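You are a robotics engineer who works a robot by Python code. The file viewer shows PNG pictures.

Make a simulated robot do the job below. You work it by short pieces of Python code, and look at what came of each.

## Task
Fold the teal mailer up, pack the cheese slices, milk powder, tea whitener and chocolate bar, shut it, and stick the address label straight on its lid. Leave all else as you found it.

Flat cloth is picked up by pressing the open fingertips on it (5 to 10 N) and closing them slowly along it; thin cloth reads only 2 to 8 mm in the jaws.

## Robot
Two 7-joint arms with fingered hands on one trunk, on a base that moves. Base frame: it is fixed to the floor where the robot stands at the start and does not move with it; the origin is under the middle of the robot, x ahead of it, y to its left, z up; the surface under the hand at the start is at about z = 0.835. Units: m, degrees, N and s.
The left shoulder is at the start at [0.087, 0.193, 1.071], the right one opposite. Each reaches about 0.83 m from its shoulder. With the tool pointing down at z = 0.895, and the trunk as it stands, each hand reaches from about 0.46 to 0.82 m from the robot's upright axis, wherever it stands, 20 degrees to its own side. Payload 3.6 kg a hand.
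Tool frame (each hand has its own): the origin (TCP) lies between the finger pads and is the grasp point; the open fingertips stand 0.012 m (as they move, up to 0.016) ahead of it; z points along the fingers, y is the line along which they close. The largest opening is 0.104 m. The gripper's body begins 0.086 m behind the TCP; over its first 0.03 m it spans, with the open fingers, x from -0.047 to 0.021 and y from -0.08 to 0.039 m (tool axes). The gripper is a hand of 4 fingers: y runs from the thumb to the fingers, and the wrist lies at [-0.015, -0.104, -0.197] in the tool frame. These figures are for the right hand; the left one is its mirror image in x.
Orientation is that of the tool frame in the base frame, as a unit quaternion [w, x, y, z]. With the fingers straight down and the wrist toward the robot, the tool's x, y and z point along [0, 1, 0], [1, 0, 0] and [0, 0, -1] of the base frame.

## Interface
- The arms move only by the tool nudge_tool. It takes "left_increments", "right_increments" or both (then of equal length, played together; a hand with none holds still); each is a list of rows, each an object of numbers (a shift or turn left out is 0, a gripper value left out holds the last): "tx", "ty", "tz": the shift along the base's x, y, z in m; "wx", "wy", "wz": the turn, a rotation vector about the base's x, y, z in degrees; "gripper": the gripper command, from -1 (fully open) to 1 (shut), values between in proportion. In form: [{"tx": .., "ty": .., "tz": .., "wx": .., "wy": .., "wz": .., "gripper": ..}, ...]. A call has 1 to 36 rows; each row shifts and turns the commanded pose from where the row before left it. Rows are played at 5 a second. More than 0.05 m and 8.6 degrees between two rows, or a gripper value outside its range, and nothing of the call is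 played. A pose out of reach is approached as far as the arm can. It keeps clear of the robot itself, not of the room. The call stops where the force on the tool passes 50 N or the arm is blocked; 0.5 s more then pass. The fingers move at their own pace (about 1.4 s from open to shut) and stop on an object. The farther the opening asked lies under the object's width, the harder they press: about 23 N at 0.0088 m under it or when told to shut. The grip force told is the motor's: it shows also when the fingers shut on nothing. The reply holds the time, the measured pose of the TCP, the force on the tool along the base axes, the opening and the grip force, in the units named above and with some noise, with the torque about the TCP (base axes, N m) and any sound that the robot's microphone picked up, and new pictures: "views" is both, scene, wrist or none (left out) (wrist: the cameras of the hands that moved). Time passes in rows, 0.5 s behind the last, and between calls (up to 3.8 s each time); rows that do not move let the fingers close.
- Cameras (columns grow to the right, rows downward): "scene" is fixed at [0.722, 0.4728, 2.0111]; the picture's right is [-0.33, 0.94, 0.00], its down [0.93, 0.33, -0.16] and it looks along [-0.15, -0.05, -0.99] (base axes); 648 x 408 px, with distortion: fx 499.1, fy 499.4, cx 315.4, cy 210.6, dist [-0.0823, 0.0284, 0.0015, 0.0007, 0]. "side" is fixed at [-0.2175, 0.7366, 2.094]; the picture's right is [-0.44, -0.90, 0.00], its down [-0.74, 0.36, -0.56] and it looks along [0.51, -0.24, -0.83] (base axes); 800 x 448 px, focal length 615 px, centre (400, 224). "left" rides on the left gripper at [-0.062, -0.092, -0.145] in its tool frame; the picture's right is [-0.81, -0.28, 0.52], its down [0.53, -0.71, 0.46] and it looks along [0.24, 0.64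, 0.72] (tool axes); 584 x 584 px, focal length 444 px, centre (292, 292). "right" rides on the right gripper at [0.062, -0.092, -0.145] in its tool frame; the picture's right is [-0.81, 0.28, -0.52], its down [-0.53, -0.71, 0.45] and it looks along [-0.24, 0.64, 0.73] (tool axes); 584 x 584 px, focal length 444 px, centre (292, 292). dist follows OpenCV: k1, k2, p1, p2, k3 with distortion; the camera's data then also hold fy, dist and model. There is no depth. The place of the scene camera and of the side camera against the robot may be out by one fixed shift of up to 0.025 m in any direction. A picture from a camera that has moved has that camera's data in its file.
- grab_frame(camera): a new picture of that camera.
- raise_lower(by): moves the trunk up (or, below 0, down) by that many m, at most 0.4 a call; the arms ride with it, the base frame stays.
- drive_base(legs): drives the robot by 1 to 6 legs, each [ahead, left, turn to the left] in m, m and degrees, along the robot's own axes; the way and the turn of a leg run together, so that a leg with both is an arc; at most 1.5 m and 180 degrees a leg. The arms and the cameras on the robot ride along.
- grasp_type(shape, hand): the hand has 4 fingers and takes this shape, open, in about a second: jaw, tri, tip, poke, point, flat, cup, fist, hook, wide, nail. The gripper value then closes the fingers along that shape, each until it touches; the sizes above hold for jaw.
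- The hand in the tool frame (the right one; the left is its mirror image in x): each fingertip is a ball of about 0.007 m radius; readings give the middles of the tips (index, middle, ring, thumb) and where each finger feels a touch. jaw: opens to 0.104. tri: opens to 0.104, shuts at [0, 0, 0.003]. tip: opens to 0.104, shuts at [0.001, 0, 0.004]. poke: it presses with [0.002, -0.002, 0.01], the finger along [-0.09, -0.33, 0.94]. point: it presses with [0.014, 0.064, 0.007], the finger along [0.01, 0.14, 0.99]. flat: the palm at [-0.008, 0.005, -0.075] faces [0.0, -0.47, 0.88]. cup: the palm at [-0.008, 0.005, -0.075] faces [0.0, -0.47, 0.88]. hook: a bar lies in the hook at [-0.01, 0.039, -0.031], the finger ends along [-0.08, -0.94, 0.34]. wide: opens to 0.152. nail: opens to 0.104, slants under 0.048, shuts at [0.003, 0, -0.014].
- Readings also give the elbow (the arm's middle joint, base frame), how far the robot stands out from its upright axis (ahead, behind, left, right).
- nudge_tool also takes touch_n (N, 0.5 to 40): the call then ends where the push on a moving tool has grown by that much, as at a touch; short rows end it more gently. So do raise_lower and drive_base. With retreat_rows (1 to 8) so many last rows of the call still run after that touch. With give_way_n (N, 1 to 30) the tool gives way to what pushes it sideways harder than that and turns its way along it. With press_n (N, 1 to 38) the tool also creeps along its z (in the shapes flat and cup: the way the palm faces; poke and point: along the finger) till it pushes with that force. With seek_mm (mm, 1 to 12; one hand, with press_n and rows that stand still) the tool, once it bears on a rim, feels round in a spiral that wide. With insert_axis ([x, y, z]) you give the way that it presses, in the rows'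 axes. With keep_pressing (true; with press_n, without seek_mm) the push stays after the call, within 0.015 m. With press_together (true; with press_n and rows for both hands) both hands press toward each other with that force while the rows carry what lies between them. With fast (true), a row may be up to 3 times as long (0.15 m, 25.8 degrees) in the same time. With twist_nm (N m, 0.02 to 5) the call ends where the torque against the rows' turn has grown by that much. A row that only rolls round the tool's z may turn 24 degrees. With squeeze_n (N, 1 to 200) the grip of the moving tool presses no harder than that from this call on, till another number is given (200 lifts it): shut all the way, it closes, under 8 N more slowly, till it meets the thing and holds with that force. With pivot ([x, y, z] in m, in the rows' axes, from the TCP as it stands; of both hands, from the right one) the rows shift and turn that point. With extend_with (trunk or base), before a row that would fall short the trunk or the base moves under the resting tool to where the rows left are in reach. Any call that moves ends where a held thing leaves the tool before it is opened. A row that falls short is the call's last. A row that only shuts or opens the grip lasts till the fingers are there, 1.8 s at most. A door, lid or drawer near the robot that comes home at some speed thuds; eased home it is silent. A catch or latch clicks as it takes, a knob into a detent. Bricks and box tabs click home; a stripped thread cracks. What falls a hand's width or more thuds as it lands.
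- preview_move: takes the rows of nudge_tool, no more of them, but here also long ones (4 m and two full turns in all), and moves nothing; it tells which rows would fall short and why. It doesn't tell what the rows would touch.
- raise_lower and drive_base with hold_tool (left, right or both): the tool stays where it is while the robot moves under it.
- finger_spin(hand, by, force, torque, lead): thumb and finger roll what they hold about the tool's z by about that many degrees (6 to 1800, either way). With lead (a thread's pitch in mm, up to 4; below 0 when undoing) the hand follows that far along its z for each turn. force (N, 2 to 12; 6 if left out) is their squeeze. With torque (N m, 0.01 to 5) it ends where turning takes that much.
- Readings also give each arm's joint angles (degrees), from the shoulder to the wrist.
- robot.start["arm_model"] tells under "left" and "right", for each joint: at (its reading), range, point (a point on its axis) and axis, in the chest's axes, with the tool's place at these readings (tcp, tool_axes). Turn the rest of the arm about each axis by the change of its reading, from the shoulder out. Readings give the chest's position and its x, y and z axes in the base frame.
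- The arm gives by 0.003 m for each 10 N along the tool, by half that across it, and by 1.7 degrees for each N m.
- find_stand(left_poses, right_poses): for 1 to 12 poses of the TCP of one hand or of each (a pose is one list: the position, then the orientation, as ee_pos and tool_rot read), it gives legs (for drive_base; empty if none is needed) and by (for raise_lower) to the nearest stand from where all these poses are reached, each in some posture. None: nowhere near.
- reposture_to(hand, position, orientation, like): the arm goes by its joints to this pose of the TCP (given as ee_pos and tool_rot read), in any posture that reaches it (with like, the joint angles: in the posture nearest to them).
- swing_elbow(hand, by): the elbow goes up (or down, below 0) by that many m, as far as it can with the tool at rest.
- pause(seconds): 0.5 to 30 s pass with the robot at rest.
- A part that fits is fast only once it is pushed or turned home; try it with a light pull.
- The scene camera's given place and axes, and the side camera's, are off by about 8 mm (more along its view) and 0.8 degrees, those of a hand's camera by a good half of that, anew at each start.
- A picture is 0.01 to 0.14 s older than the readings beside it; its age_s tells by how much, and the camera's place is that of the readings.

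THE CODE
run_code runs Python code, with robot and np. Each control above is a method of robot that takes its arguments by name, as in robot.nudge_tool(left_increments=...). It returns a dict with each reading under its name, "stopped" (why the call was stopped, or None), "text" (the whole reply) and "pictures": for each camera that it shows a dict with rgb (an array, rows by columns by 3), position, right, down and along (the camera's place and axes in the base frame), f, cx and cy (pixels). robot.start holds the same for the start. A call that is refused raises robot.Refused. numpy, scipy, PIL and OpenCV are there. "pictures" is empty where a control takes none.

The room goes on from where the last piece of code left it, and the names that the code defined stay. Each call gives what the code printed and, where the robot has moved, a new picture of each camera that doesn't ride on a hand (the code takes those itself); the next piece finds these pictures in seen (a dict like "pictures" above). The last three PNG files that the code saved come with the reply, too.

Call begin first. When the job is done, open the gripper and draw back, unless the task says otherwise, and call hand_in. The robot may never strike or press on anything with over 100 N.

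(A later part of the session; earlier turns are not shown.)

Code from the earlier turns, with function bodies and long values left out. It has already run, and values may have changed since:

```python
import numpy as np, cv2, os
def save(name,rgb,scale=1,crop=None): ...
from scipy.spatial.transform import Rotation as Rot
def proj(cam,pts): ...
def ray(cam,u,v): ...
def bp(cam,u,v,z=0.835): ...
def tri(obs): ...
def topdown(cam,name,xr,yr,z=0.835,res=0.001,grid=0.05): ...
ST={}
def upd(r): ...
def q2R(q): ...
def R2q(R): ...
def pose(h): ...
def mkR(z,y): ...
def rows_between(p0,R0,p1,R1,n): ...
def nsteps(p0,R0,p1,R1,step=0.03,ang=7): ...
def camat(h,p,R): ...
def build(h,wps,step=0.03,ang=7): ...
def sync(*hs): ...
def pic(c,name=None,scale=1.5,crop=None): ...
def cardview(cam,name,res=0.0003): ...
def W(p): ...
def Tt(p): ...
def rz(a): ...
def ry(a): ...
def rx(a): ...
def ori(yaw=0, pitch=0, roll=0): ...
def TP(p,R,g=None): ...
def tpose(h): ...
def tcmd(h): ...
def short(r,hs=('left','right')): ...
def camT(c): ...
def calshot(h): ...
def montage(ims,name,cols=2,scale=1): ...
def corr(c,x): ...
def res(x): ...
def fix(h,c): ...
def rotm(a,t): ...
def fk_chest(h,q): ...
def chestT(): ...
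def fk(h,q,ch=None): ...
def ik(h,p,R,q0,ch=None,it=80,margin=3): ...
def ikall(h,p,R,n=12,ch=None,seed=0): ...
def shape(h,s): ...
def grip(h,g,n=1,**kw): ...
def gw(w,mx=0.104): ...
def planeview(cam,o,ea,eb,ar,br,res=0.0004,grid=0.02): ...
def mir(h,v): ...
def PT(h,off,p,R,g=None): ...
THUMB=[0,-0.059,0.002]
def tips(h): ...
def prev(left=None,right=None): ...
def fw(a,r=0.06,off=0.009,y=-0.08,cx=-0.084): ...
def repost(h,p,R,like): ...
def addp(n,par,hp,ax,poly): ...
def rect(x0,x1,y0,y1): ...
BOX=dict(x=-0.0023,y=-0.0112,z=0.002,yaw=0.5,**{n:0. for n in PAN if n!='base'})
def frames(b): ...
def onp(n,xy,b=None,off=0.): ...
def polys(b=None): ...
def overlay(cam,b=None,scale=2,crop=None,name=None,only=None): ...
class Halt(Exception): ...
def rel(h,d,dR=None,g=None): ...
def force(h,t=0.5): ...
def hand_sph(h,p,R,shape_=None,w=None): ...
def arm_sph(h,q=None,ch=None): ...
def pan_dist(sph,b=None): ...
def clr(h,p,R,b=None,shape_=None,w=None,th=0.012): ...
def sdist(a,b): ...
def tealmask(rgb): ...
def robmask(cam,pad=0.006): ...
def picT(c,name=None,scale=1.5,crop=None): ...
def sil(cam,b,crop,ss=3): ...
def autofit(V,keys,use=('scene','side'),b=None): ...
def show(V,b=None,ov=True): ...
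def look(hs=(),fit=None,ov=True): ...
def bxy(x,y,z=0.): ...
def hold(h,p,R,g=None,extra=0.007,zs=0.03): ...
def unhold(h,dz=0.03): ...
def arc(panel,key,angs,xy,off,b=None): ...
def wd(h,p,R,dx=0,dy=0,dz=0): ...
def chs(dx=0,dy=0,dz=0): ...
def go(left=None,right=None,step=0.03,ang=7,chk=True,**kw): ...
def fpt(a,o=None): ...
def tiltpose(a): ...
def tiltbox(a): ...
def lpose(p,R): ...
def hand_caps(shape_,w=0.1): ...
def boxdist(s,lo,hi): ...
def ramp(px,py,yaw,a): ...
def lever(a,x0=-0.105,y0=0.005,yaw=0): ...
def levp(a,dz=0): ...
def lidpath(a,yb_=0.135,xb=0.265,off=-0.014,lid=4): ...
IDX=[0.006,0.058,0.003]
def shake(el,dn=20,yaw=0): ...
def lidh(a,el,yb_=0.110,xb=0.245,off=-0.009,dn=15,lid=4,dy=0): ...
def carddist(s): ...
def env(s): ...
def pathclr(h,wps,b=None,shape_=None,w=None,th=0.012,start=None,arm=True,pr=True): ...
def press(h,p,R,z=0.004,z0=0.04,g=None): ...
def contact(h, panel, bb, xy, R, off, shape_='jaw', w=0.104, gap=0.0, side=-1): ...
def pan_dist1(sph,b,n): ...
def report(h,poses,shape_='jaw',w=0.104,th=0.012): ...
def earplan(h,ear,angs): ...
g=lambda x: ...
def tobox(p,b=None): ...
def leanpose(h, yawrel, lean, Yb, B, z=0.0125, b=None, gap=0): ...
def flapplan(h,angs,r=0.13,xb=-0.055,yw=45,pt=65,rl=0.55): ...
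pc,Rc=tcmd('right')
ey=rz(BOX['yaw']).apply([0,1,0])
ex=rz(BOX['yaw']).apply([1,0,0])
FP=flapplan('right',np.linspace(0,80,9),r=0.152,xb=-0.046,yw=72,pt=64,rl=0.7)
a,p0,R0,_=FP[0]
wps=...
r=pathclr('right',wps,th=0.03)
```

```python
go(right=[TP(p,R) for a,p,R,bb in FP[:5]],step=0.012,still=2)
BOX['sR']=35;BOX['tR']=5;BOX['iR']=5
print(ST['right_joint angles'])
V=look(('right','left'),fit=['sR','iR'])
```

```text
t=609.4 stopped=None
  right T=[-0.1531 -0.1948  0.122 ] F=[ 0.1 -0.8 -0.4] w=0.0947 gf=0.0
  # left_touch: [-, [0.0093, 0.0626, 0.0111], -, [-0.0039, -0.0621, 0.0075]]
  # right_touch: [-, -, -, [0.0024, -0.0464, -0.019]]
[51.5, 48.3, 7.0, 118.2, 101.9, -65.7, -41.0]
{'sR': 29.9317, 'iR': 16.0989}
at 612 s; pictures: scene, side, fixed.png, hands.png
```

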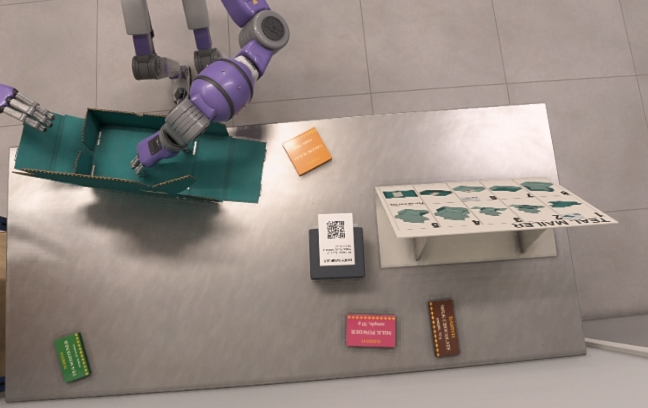

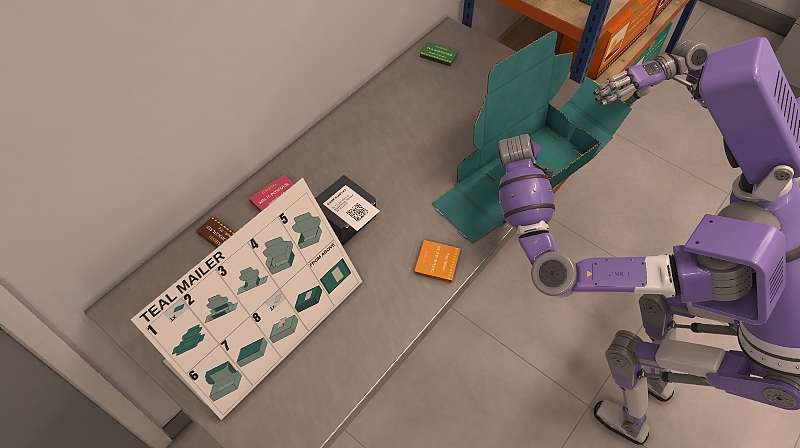

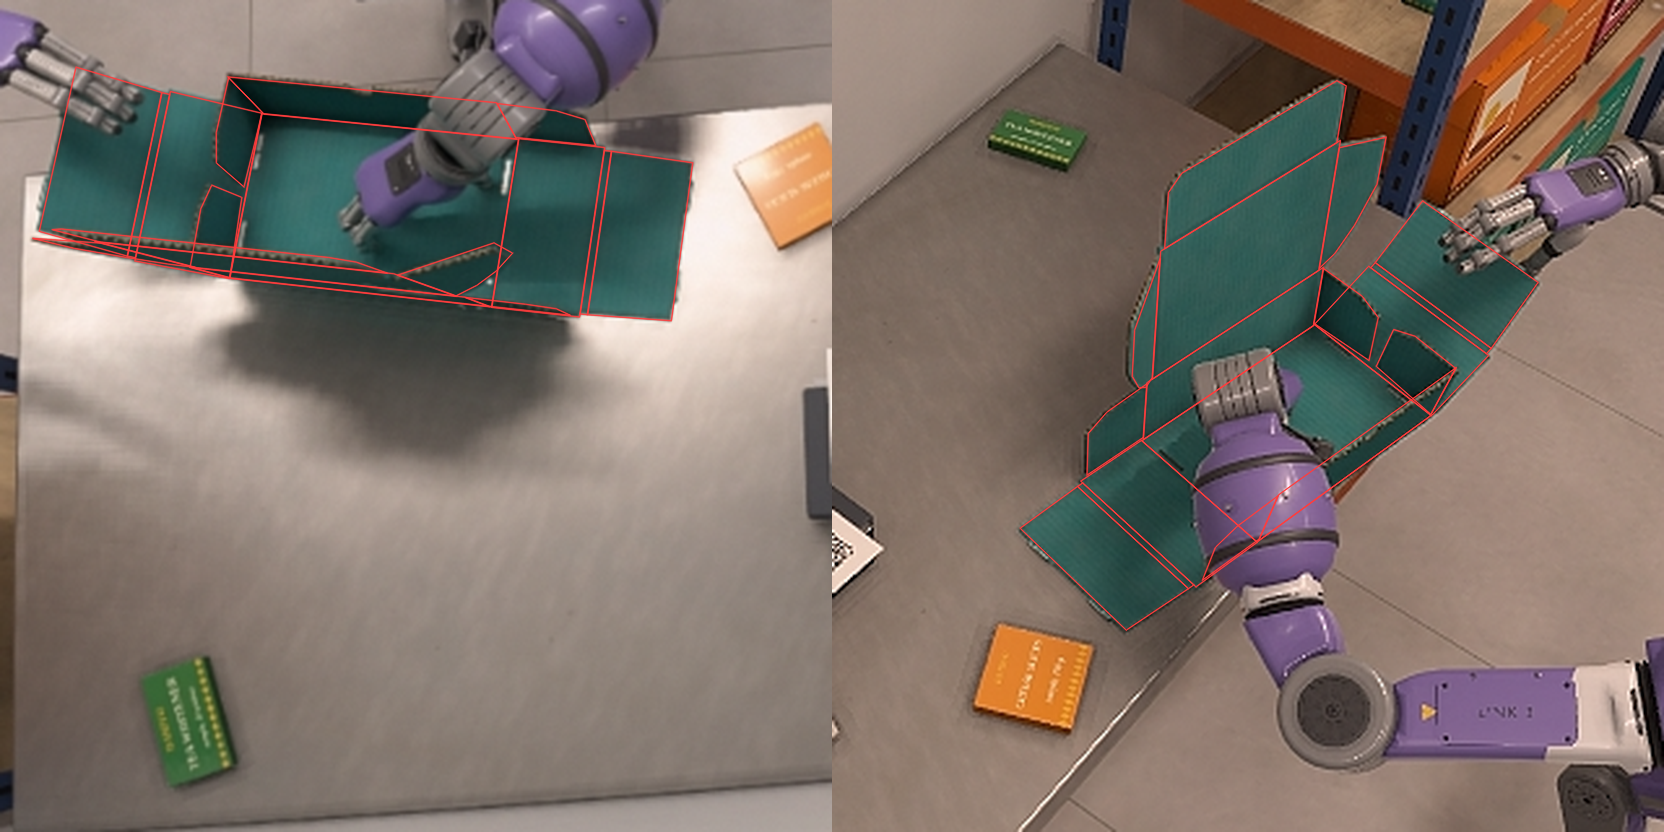

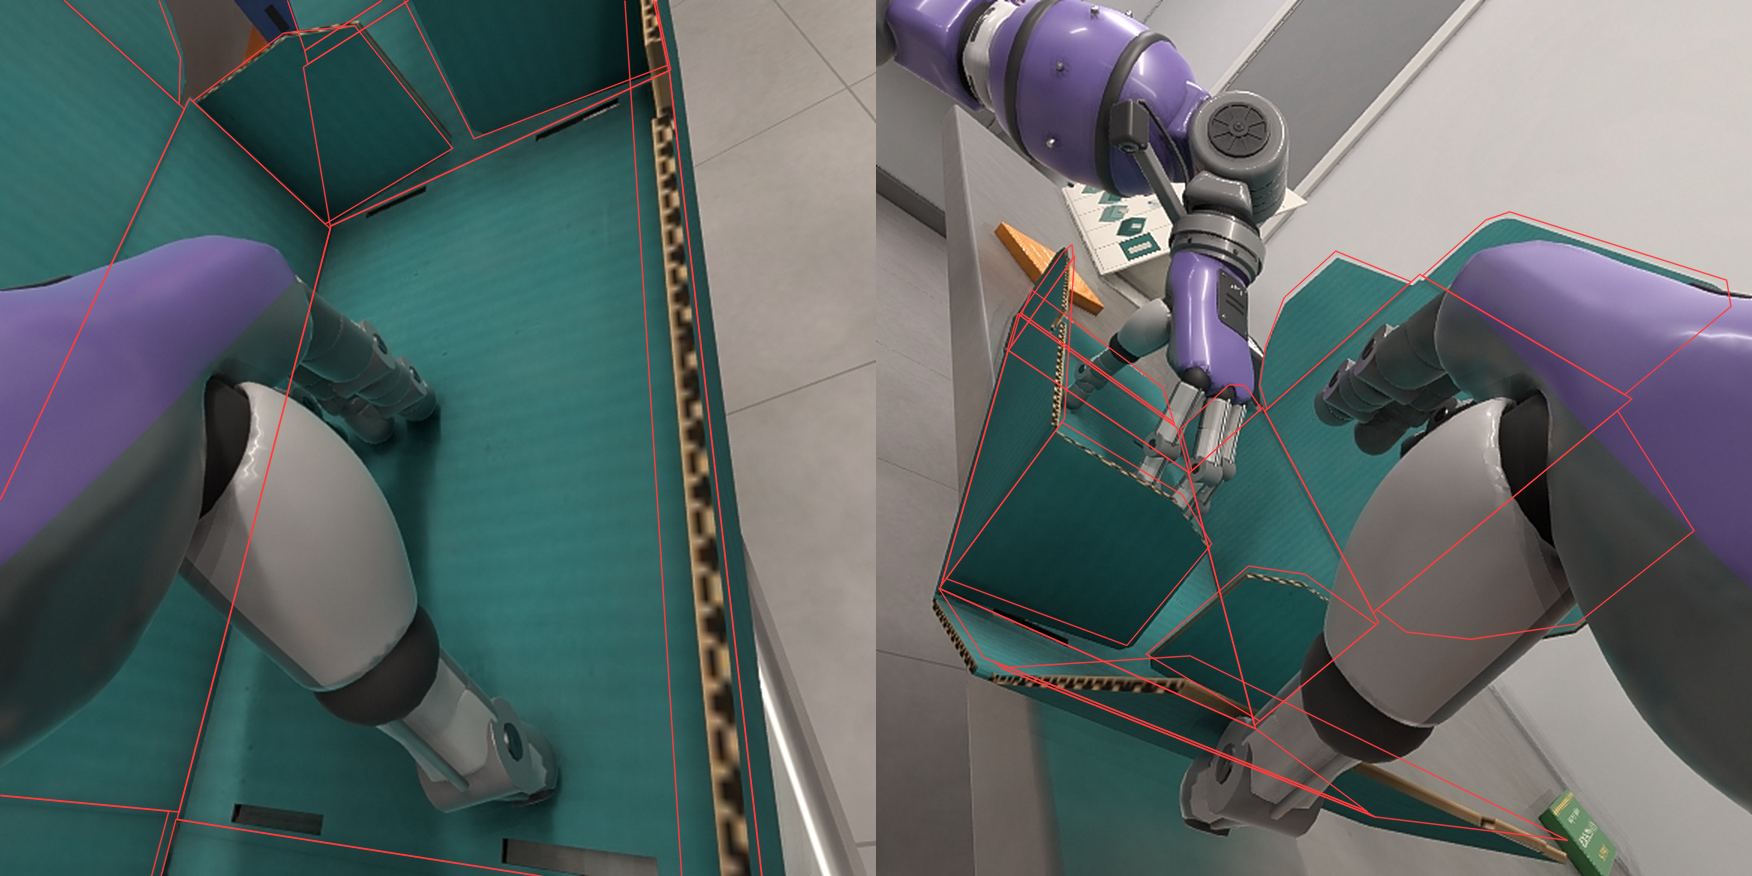

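```python
def flapplan2(h,states,r=0.152,xb=-0.04,yw=72,w=0.104):
    s=1 if h=='left' else -1;L='L' if h=='left' else 'R';out=[]
    for a,ps,pt in states:
        bb=dict(BOX);bb['s'+L]=a;bb['t'+L]=ps/2;bb['i'+L]=ps/2
        R=rz(BOX['yaw'])*rx(s*(64-pt))*ori(-s*yw,64)
        out.append(((a,ps),contact(h,'i'+L,bb,(xb,s*(0.127+r)),R,THUMB,w=w),R,bb))
    return out
FP2=flapplan2('right',[(40,22,30),(50,24,23),(60,26,16),(70,27,9),(80,28,2),(88,30,-4)],xb=-0.046)
report('right',FP2,th=0.02)
print(tcmd('right')[0])
prev(right=[TP(p,R) for a,p,R,bb in FP2])
```

```text
(40, 22) [-0.147 -0.172  0.142] {'iR': 0} {} 0.352
(50, 24) [-0.141 -0.145  0.154] {'iR': 0} {} 0.35
(60, 26) [-0.135 -0.117  0.161] {'iR': 0} {} 0.354
(70, 27) [-0.13  -0.089  0.162] {'iR': 0} {} 0.364
(80, 28) [-0.124 -0.062  0.158] {'iR': 0} {} 0.379
(88, 30) [-0.119 -0.039  0.15 ] {'iR': 0} {} 0.395
[-0.15345801 -0.19581928  0.12276527]
every row is in reach
at 614 s; pictures: scene, side
```

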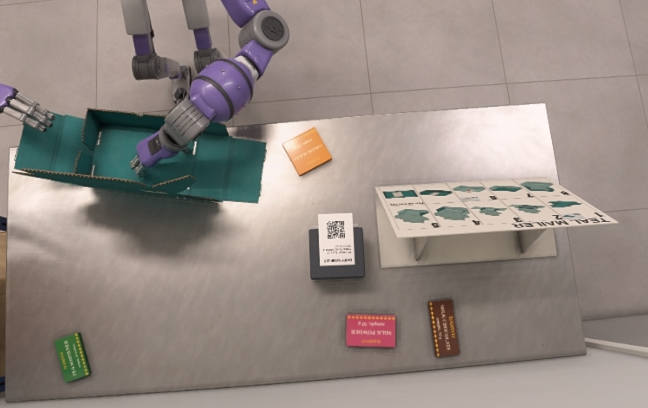

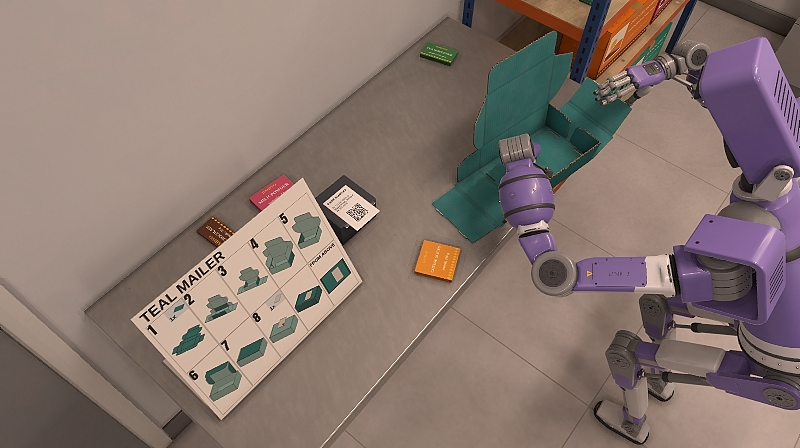

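```python
go(right=[TP(p,R) for a,p,R,bb in FP2[:5]],step=0.012,still=2)
BOX.update(sR=80,tR=14,iR=14)
print(ST['right_joint angles'])
V=look(('right','left'),fit=['sR','iR'])
```

```text
t=620.0 stopped=None
  right T=[-0.1228 -0.0601  0.1576] F=[-0.1 -0.5 -0.4] w=0.0930 gf=0.1
  # left_touch: [-, [0.0087, 0.0616, 0.011], -, [-0.0037, -0.062, 0.0081]]
  # right_touch: [-, -, -, [0.0022, -0.0485, 0.0035]]
[102.8, 31.9, -39.1, 113.3, 72.8, -91.1, -9.5]
{'sR': 87.4363, 'iR': 0.2139}
at 622 s; pictures: scene, side, fixed.png, hands.png
```

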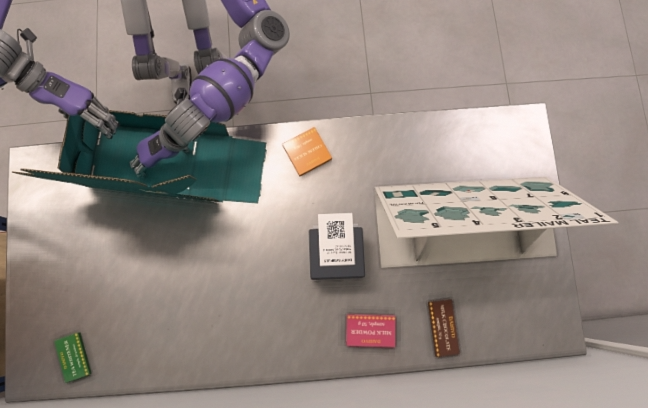

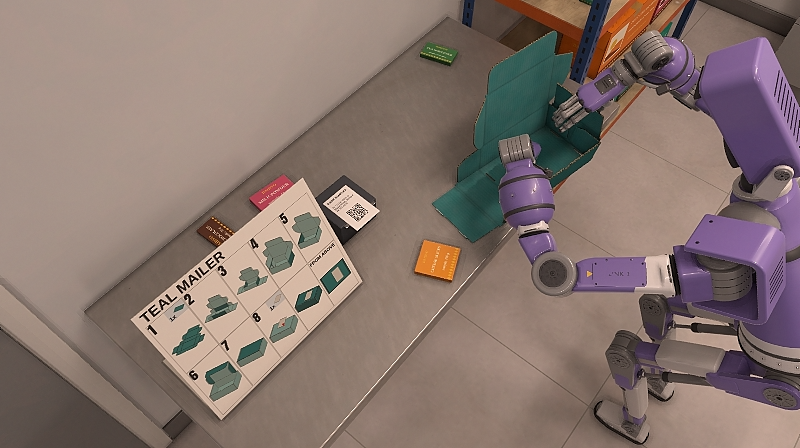

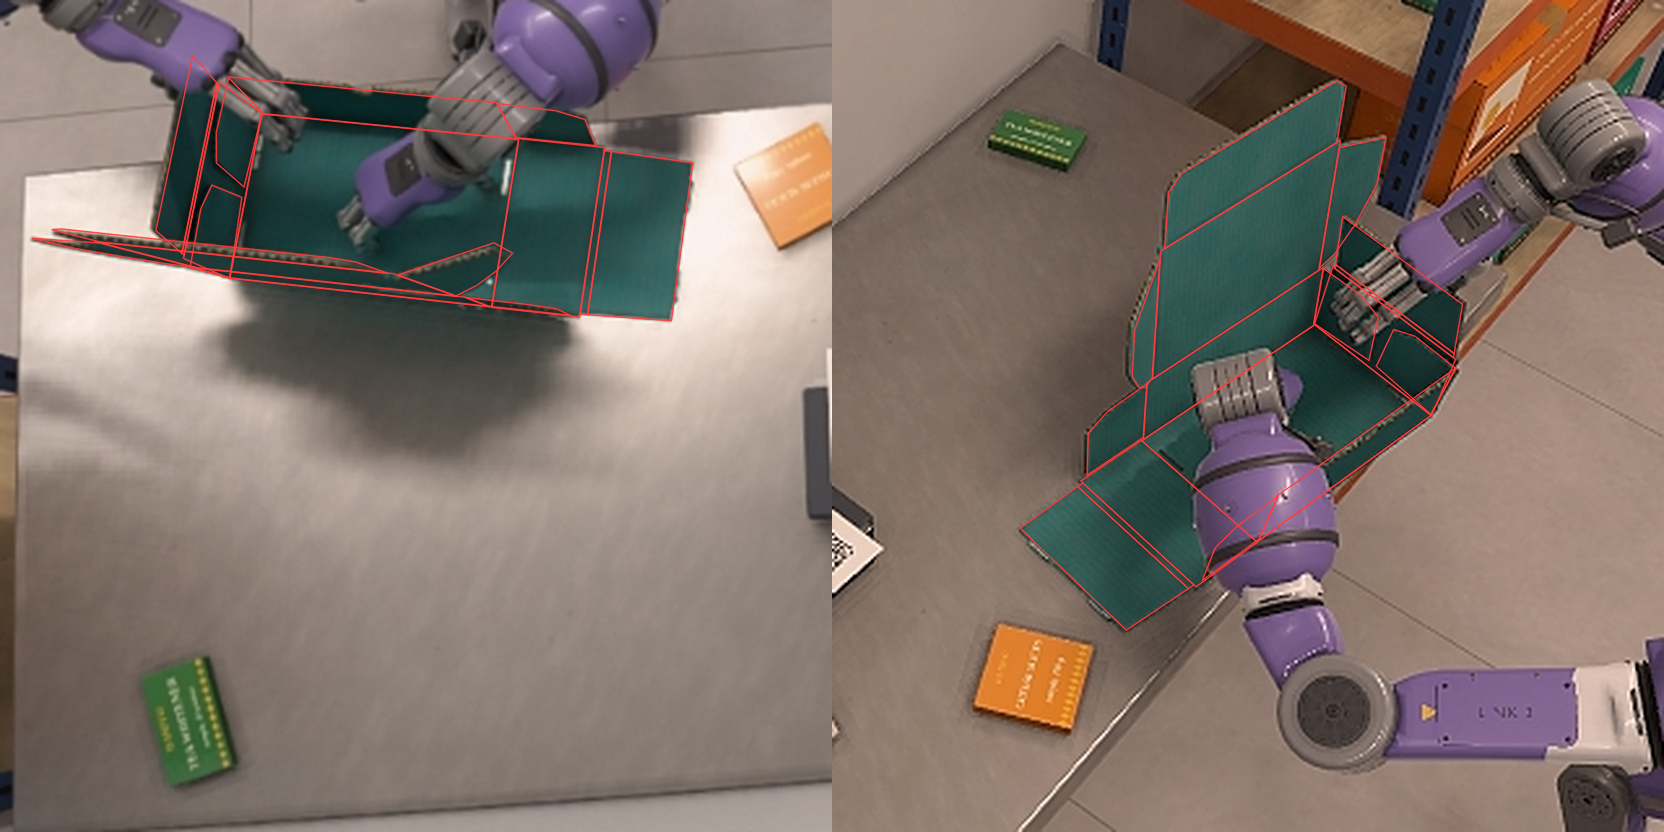

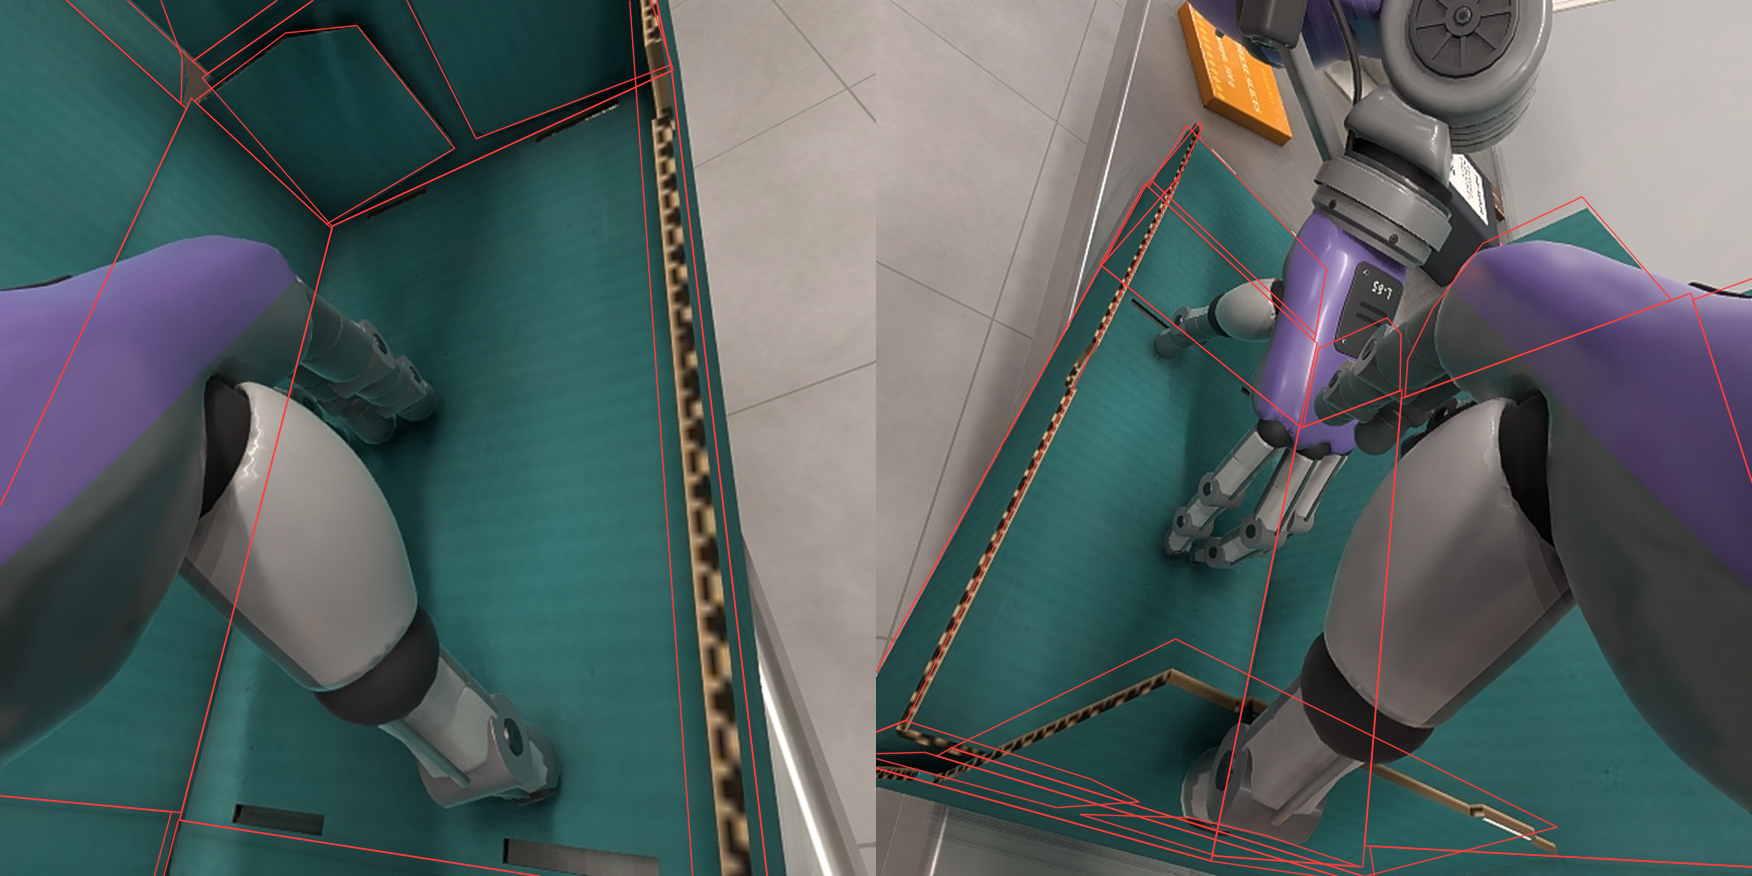

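```python
FP3=flapplan2('right',[(88,30,-2),(90,38,-2)],xb=-0.046,r=0.148)
report('right',FP3,th=0.02)
go(right=[TP(p,R) for a,p,R,bb in FP3],step=0.008,still=2)
im=robot.grab_frame(camera='right')['pictures']['right']['rgb']
back=flapplan2('right',[(80,20,2),(68,10,8),(52,0,14)],xb=-0.046,r=0.15)
go(right=[TP(p,R) for a,p,R,bb in back],step=0.015,quiet=True)
go(right=rel('right',[0,0,0.05]),still=2)
BOX.update(sR=60,tR=5,iR=5)
V=look(('right','left'),fit=['sR','iR'])
save('a.png',im,1.2)
```

```text
(88, 30) [-0.12  -0.041  0.148] {'iR': 0} {} 0.391
(90, 38) [-0.117 -0.028  0.144] {'iR': 0} {'other': 25} 0.395
t=626.4 stopped=None
  right T=[-0.1166 -0.0285  0.1436] F=[-0.4 -1.6  0.4] w=0.0939 gf=0.1
  # left_touch: [-, [0.0084, 0.0612, 0.0106], -, [-0.005, -0.0626, 0.0082]]
  # right_touch: [-, -, -, [0.0018, -0.0519, 0.0039]]
t=632.2 stopped=None
  right T=[-0.1459 -0.1706  0.1711] F=[0.2 0.1 0.6] w=0.1038 gf=0.1
  # left_touch: [-, [0.0087, 0.0622, 0.0117], -, [-0.0043, -0.0619, 0.0078]]
{'sR': 66.546, 'iR': 4.3415}
at 635 s; pictures: scene, side, fixed.png, hands.png, a.png
```

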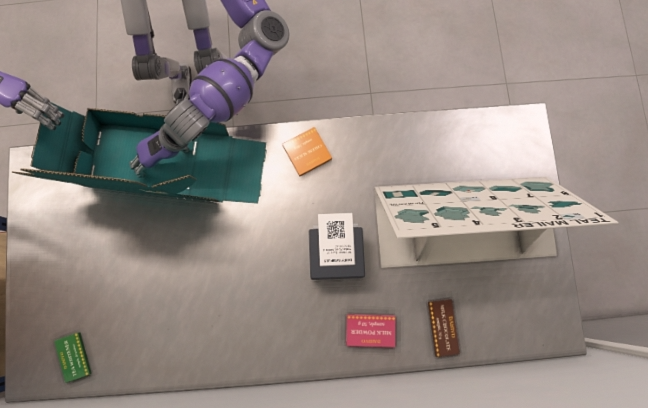

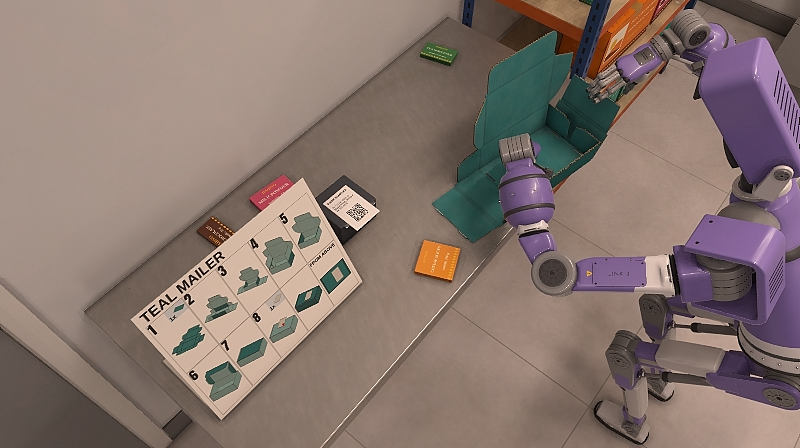

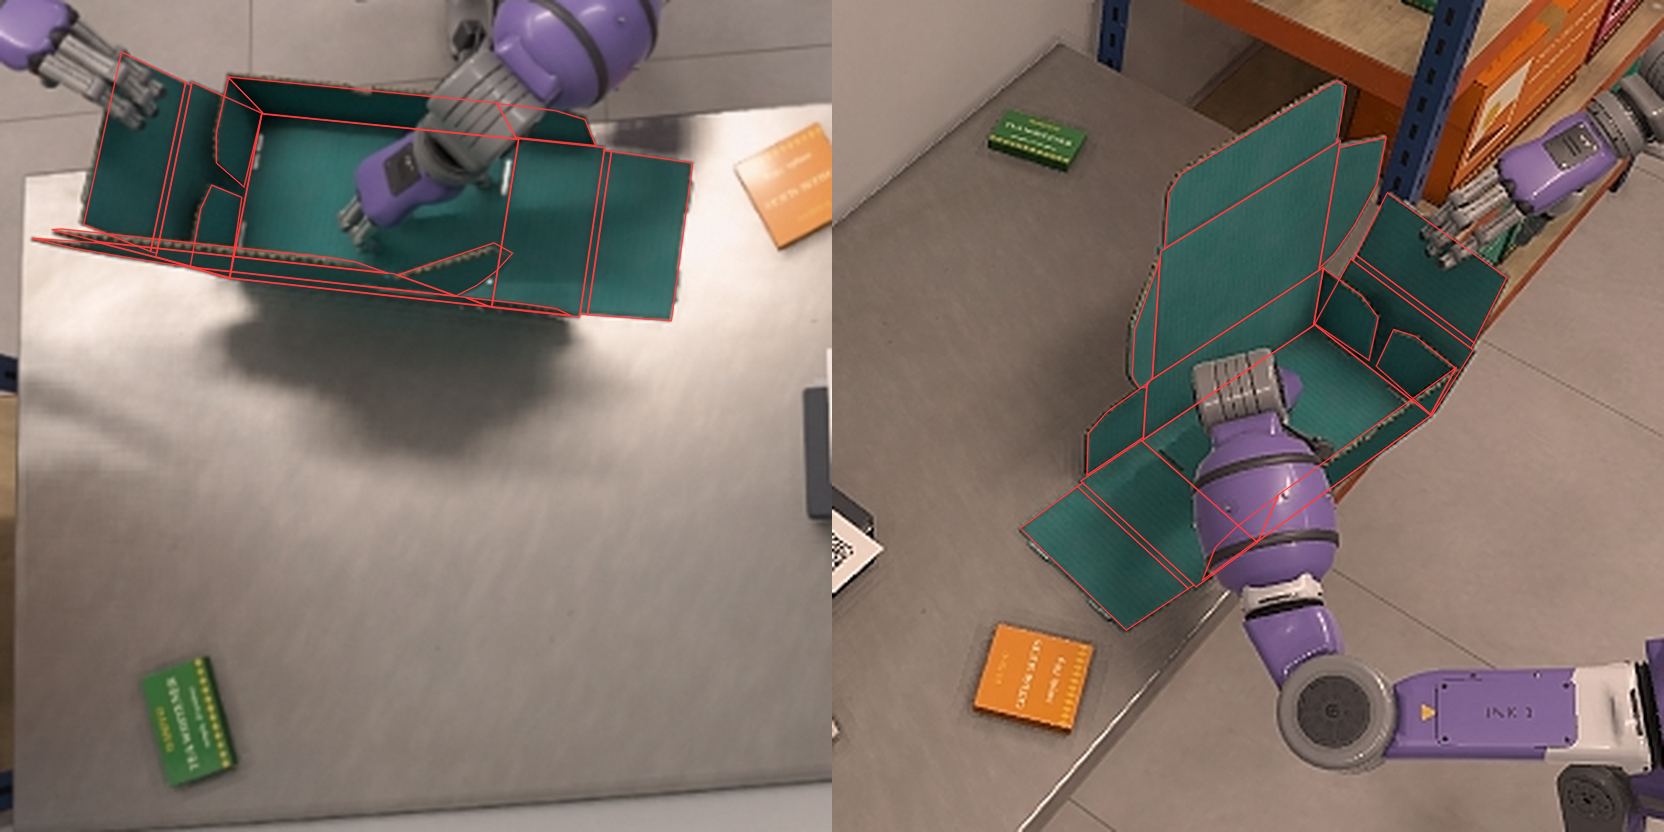

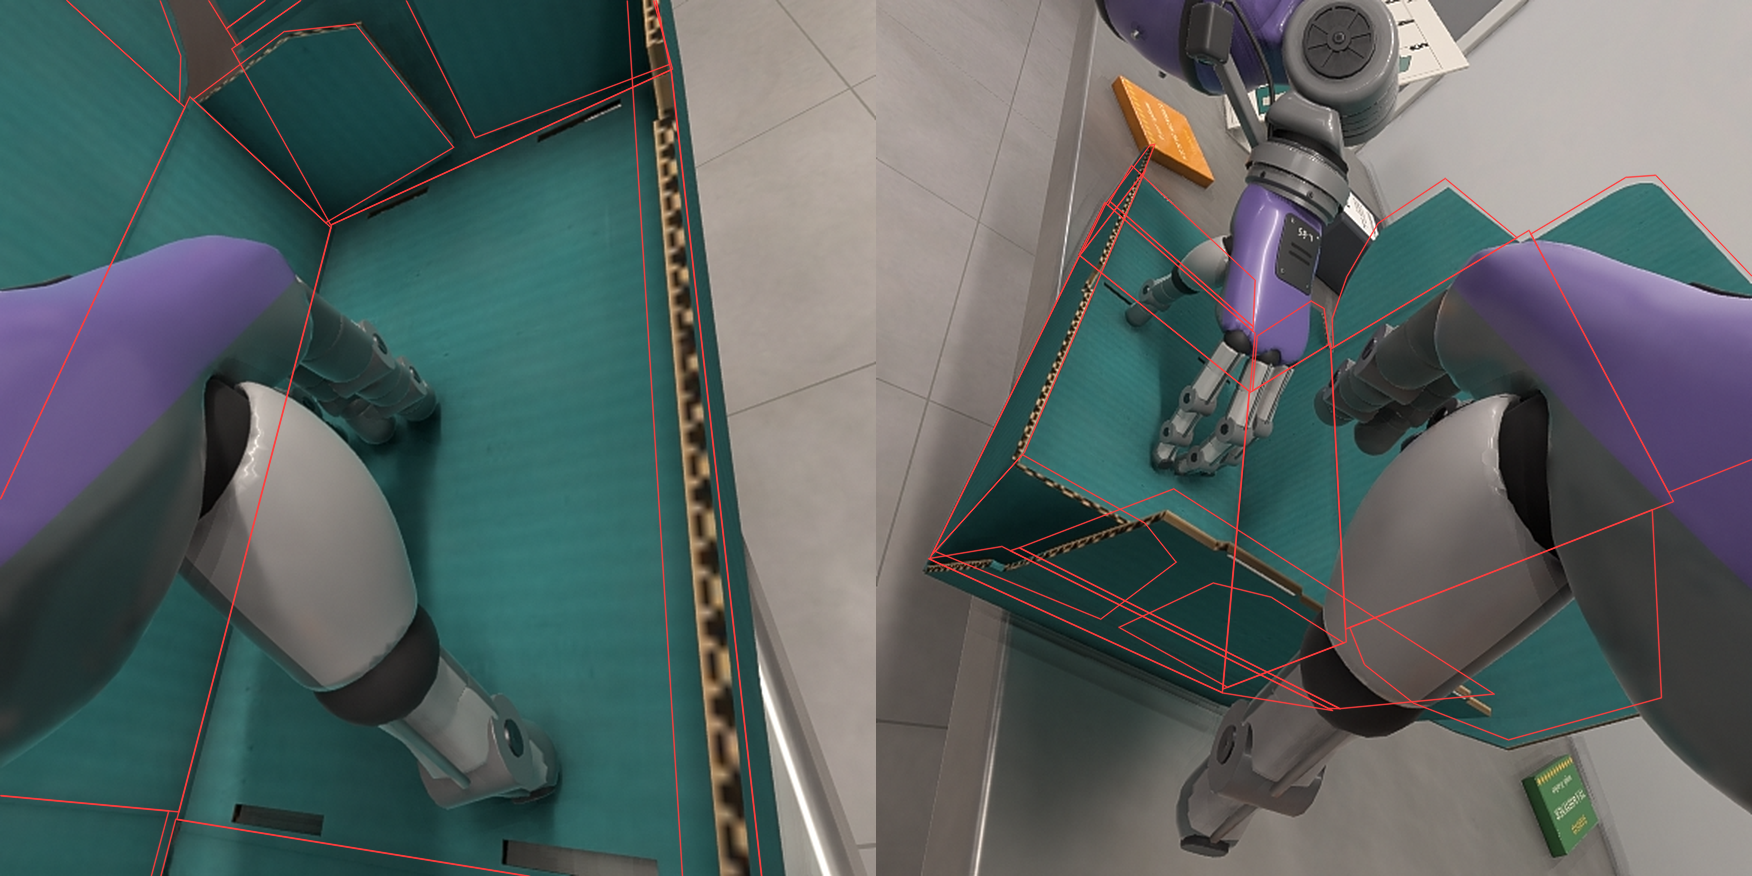

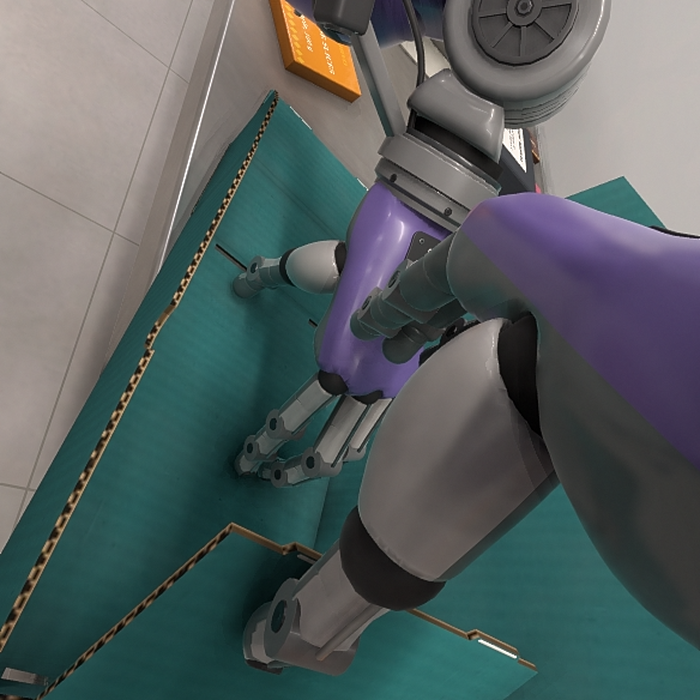

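```python
def rollplan(h,states,xb=None,yw=86,d=0.055):
    s=1 if h=='left' else -1;L='L' if h=='left' else 'R';out=[]
    xb=-0.002 if xb is None else xb
    for st in states:
        a,ps,pt,gap=st[:4];dd=st[4] if len(st)>4 else d
        bb=dict(BOX);bb['s'+L]=a;bb['t'+L]=ps/2;bb['i'+L]=ps/2
        R=rz(BOX['yaw'])*rx(-s*pt)*ori(-s*yw,0)
        Rp,t=frames(bb)['i'+L];n=-Rp[:,2]
        best=None
        for w in np.arange(0.104,-0.001,-0.001):
            off=[-0.011,0.006+0.053*w/0.104,0.004]
            p=onp('i'+L,(xb,s*(0.217+dd)),bb)+n*0.03-R.apply(mir(h,off));s0=hand_sph(h,p,R,'jaw',w)
            loc=R.inv().apply(s0[:,:3]-p);fm=(loc[:,1]>0)&(loc[:,2]>-0.07);tm=(loc[:,1]<0)&(loc[:,2]>-0.07)
            for k in np.arange(0,0.04,0.0005):
                sp=s0.copy();sp[:,:3]-=n*k
                if pan_dist1(sp[fm],bb,'i'+L)<=0: break
            Ro,to=frames(bb)['s'+L];Lt=(sp[tm,:3]-to)@Ro
            g=(-Lt[:,2]-sp[tm,3]-0.0015)[np.abs(Lt[:,1])<0.216]
            best=(p-n*k,w)
            if gap is None or(len(g) and g.min()<=gap): break
        out.append((st,best[0],R,bb,best[1]))
    return out
def report2(h,poses,th=0.012):
    for st,p,R,bb,w in poses:
        print('w=%.3f'%w,tobox(p+R.apply(mir(h,[0,-0.006-0.053*w/0.104,0.002]))).round(3),end=' ');report(h,[(st,p,R,bb)],w=w,th=th)
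RS=[(65,9,25,None),(78,22,22,None),(88,35,18,None),(90,55,15,None),(90,75,15,None),(90,92,18,0.02),(90,108,18,0.008),(90,122,16,0.002),(90,136,13,0.001),(90,150,9,0.001),(90,162,5,0.001),(90,172,2,0.001),(90,180,0,0.001)]
RP=rollplan('right',RS);report2('right',RP)
```

```text
w=0.104 [-0.021 -0.299  0.083] (65, 9, 25, None) [-0.138 -0.237  0.112] {'iR': 0} {} 0.446
w=0.104 [-0.021 -0.253  0.102] (78, 22, 22, None) [-0.129 -0.19   0.128] {'iR': 0} {} 0.435
w=0.104 [-0.021 -0.217  0.106] (88, 35, 18, None) [-0.121 -0.154  0.128] {'iR': 0} {} 0.431
w=0.104 [-0.021 -0.197  0.099] (90, 55, 15, None) [-0.117 -0.133  0.118] {'iR': 0} {} 0.43
w=0.104 [-0.021 -0.185  0.082] (90, 75, 15, None) [-0.114 -0.121  0.101] {'iR': 0} {} 0.428
w=0.081 [-0.02  -0.156  0.067] (90, 92, 18, 0.02) [-0.11  -0.105  0.086] {'iR': 0} {} 0.428
w=0.069 [-0.019 -0.144  0.055] (90, 108, 18, 0.008) [-0.109 -0.099  0.072] {'eFR': 10, 'sR': 8, 'iR': 0} {} 0.429
w=0.059 [-0.018 -0.138  0.048] (90, 122, 16, 0.002) [-0.108 -0.098  0.061] {'eFR': 4, 'sR': 2, 'tR': 12, 'iR': 0} {} 0.43
w=0.051 [-0.017 -0.137  0.04 ] (90, 136, 13, 0.001) [-0.108 -0.1    0.052] {'eFR': 3, 'sR': 1, 'tR': 11, 'iR': 0} {} 0.431
w=0.041 [-0.017 -0.137  0.036] (90, 150, 9, 0.001) [-0.109 -0.104  0.044] {'eFR': 3, 'sR': 1, 'tR': 10, 'iR': 0} {} 0.432
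w=0.032 [-0.016 -0.137  0.033] (90, 162, 5, 0.001) [-0.109 -0.109  0.039] {'eFR': 3, 'sR': 1, 'tR': 9, 'iR': 0} {} 0.433
w=0.023 [-0.015 -0.137  0.031] (90, 172, 2, 0.001) [-0.11  -0.113  0.036] {'eFR': 3, 'sR': 1, 'tR': 10, 'iR': 0} {} 0.434
w=0.016 [-0.015 -0.137  0.03 ] (90, 180, 0, 0.001) [-0.11  -0.117  0.034] {'eFR': 3, 'eBR': 5, 'sR': 1, 'tR': 11, 'iR': 0} {} 0.435
at 635 s; pictures: none, as the robot has not moved
```

```python
def dense(P,w0=None,ds=0.005):
    # waypoints with matching gripper values; opening changes of at least 4 mm
    out=[];wl=P[0][4] if w0 is None else w0
    for (s0,p0,R0,b0,wa),(s1,p1,R1,b1,wb) in zip(P[:-1],P[1:]):
        n=max(1,int(np.ceil(max(np.linalg.norm(p1-p0)/ds,abs(wb-wa)/0.006))))
        for i in range(1,n+1):
            f=i/n;w=wa+(wb-wa)*f;g=None
            if abs(w-wl)>=0.0035: g=gw(w);wl=w
            out.append(TP(p0+(p1-p0)*f,Rot.from_rotvec((R1*R0.inv()).as_rotvec()*f)*R0,g))
    return out
_,p0,R0,_,_=RP[0];pc,Rc=tcmd('right')
wps=[TP(pc+[0,0,0.025],Rc),TP(p0-ey*0.018+[0,0,0.08],R0),TP(p0-ey*0.015,R0)]
r=pathclr('right',wps,th=0.03)
if all(v>4 for d in r for v in d.values()):
    go(right=wps,step=0.025,quiet=True)
    go(right=[TP(p0,R0)]+dense(RP[:5],ds=0.008),step=0.009,still=2)
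    BOX.update(sR=90,tR=37,iR=37)
    print(ST['right_joint angles'])
    V=look(('right','left'))
```

```text
right [{}, {}, {'iR': 18}]
t=644.7 stopped=None
  right T=[-0.1126 -0.1201  0.1   ] F=[-0.6 -1.1  1.4] w=0.1034 gf=0.1
  # left_touch: [-, [0.0092, 0.062, 0.0121], -, [-0.0047, -0.0615, 0.0076]]
  # right_touch: [-, [-0.0073, 0.0645, 0.0107], -, -]
[86.9, 39.5, -27.3, 100.4, 93.3, -83.6, -29.8]
at 647 s; pictures: scene, side, fixed.png, hands.png
```

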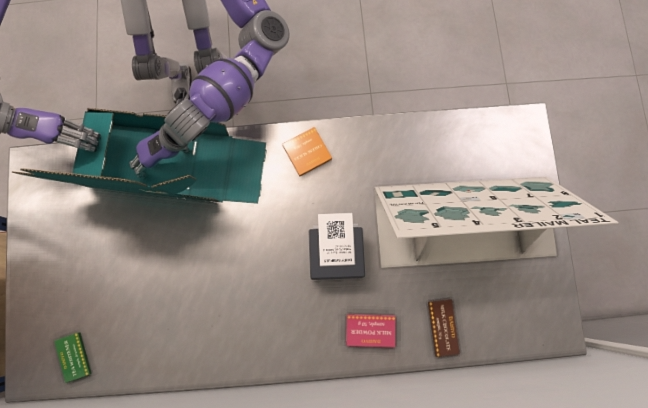

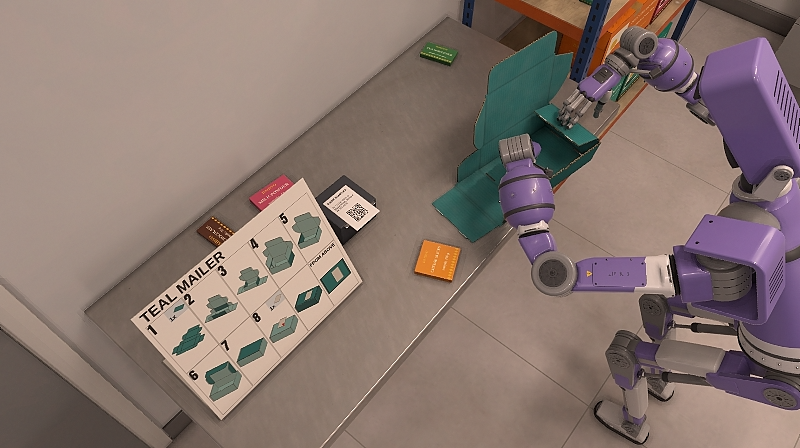

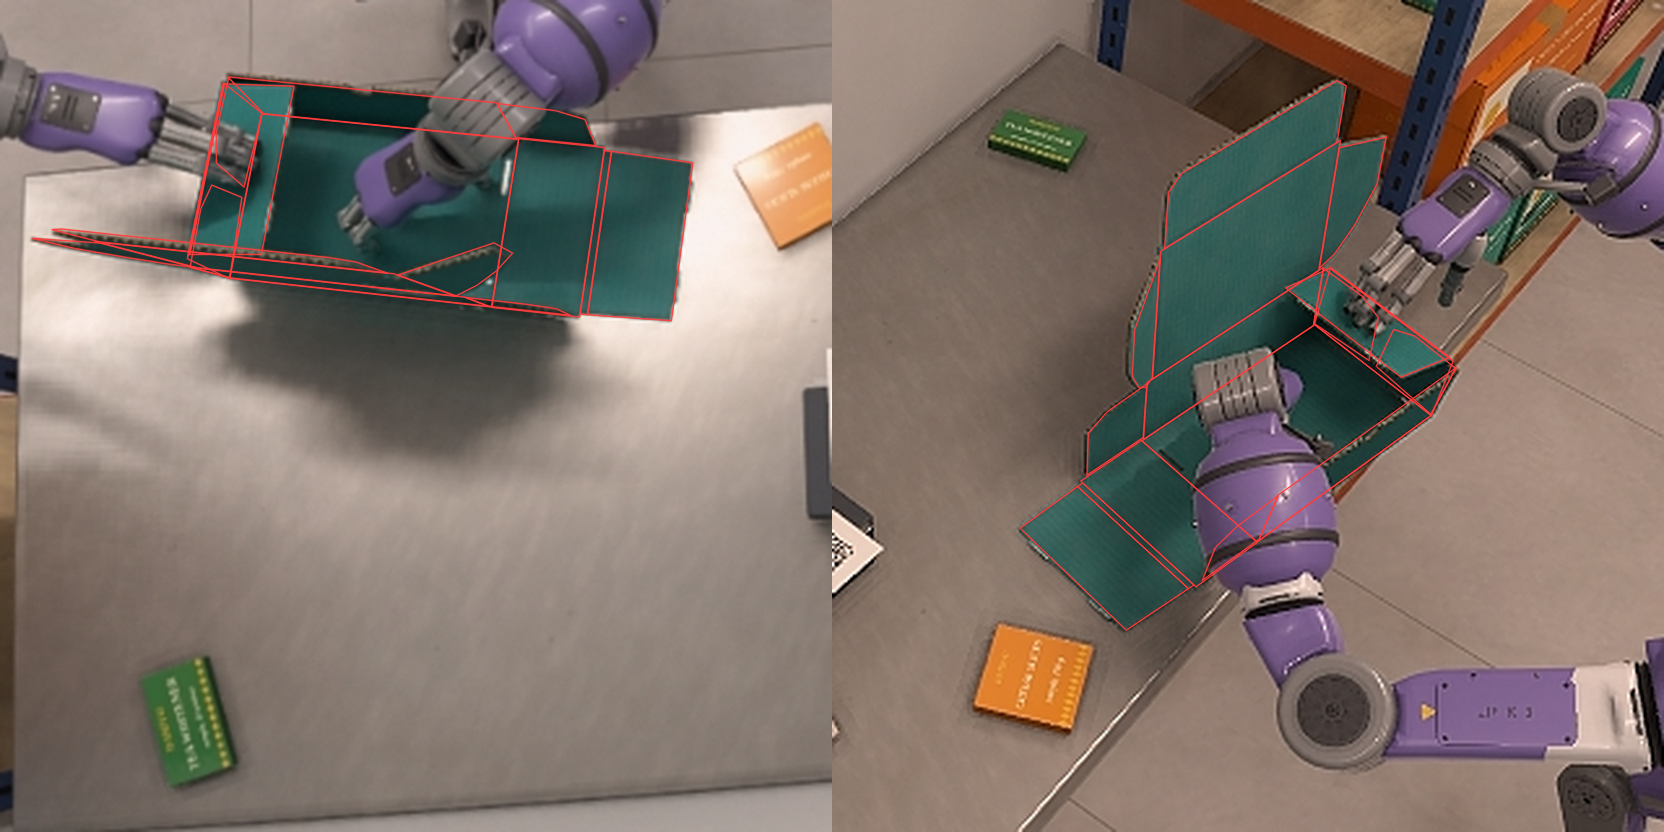

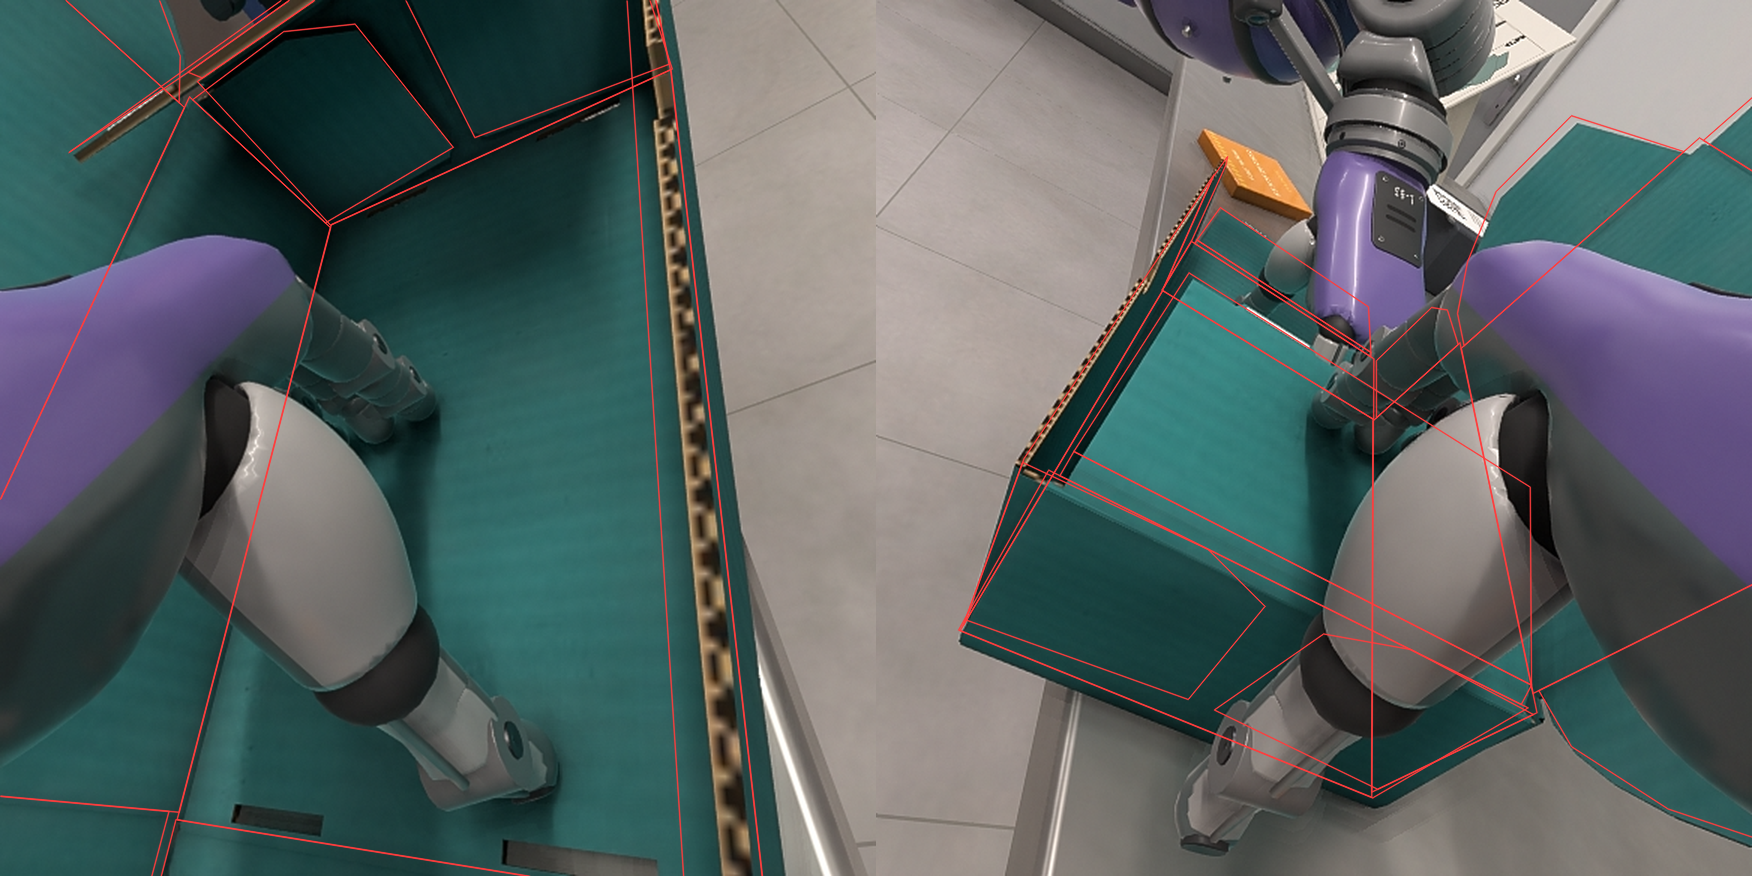

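```python
go(right=dense(RP[4:10],ds=0.005),step=0.009,still=2)
BOX.update(sR=90,tR=75,iR=75)
V=look(('right','left'))
```

```text
t=653.6 stopped=None
  right T=[-0.1082 -0.104   0.0437] F=[-0.  -0.3  1.5] w=0.0400 gf=5.3
  # left_touch: [-, [0.0091, 0.061, 0.0122], -, [-0.0045, -0.0618, 0.0079]]
  # right_touch: [[0.0053, 0.0211, 0.0056], [-0.0109, 0.0232, 0.0064], -, [0.0011, -0.0185, 0.0028]]
at 656 s; pictures: scene, side, fixed.png, hands.png
```

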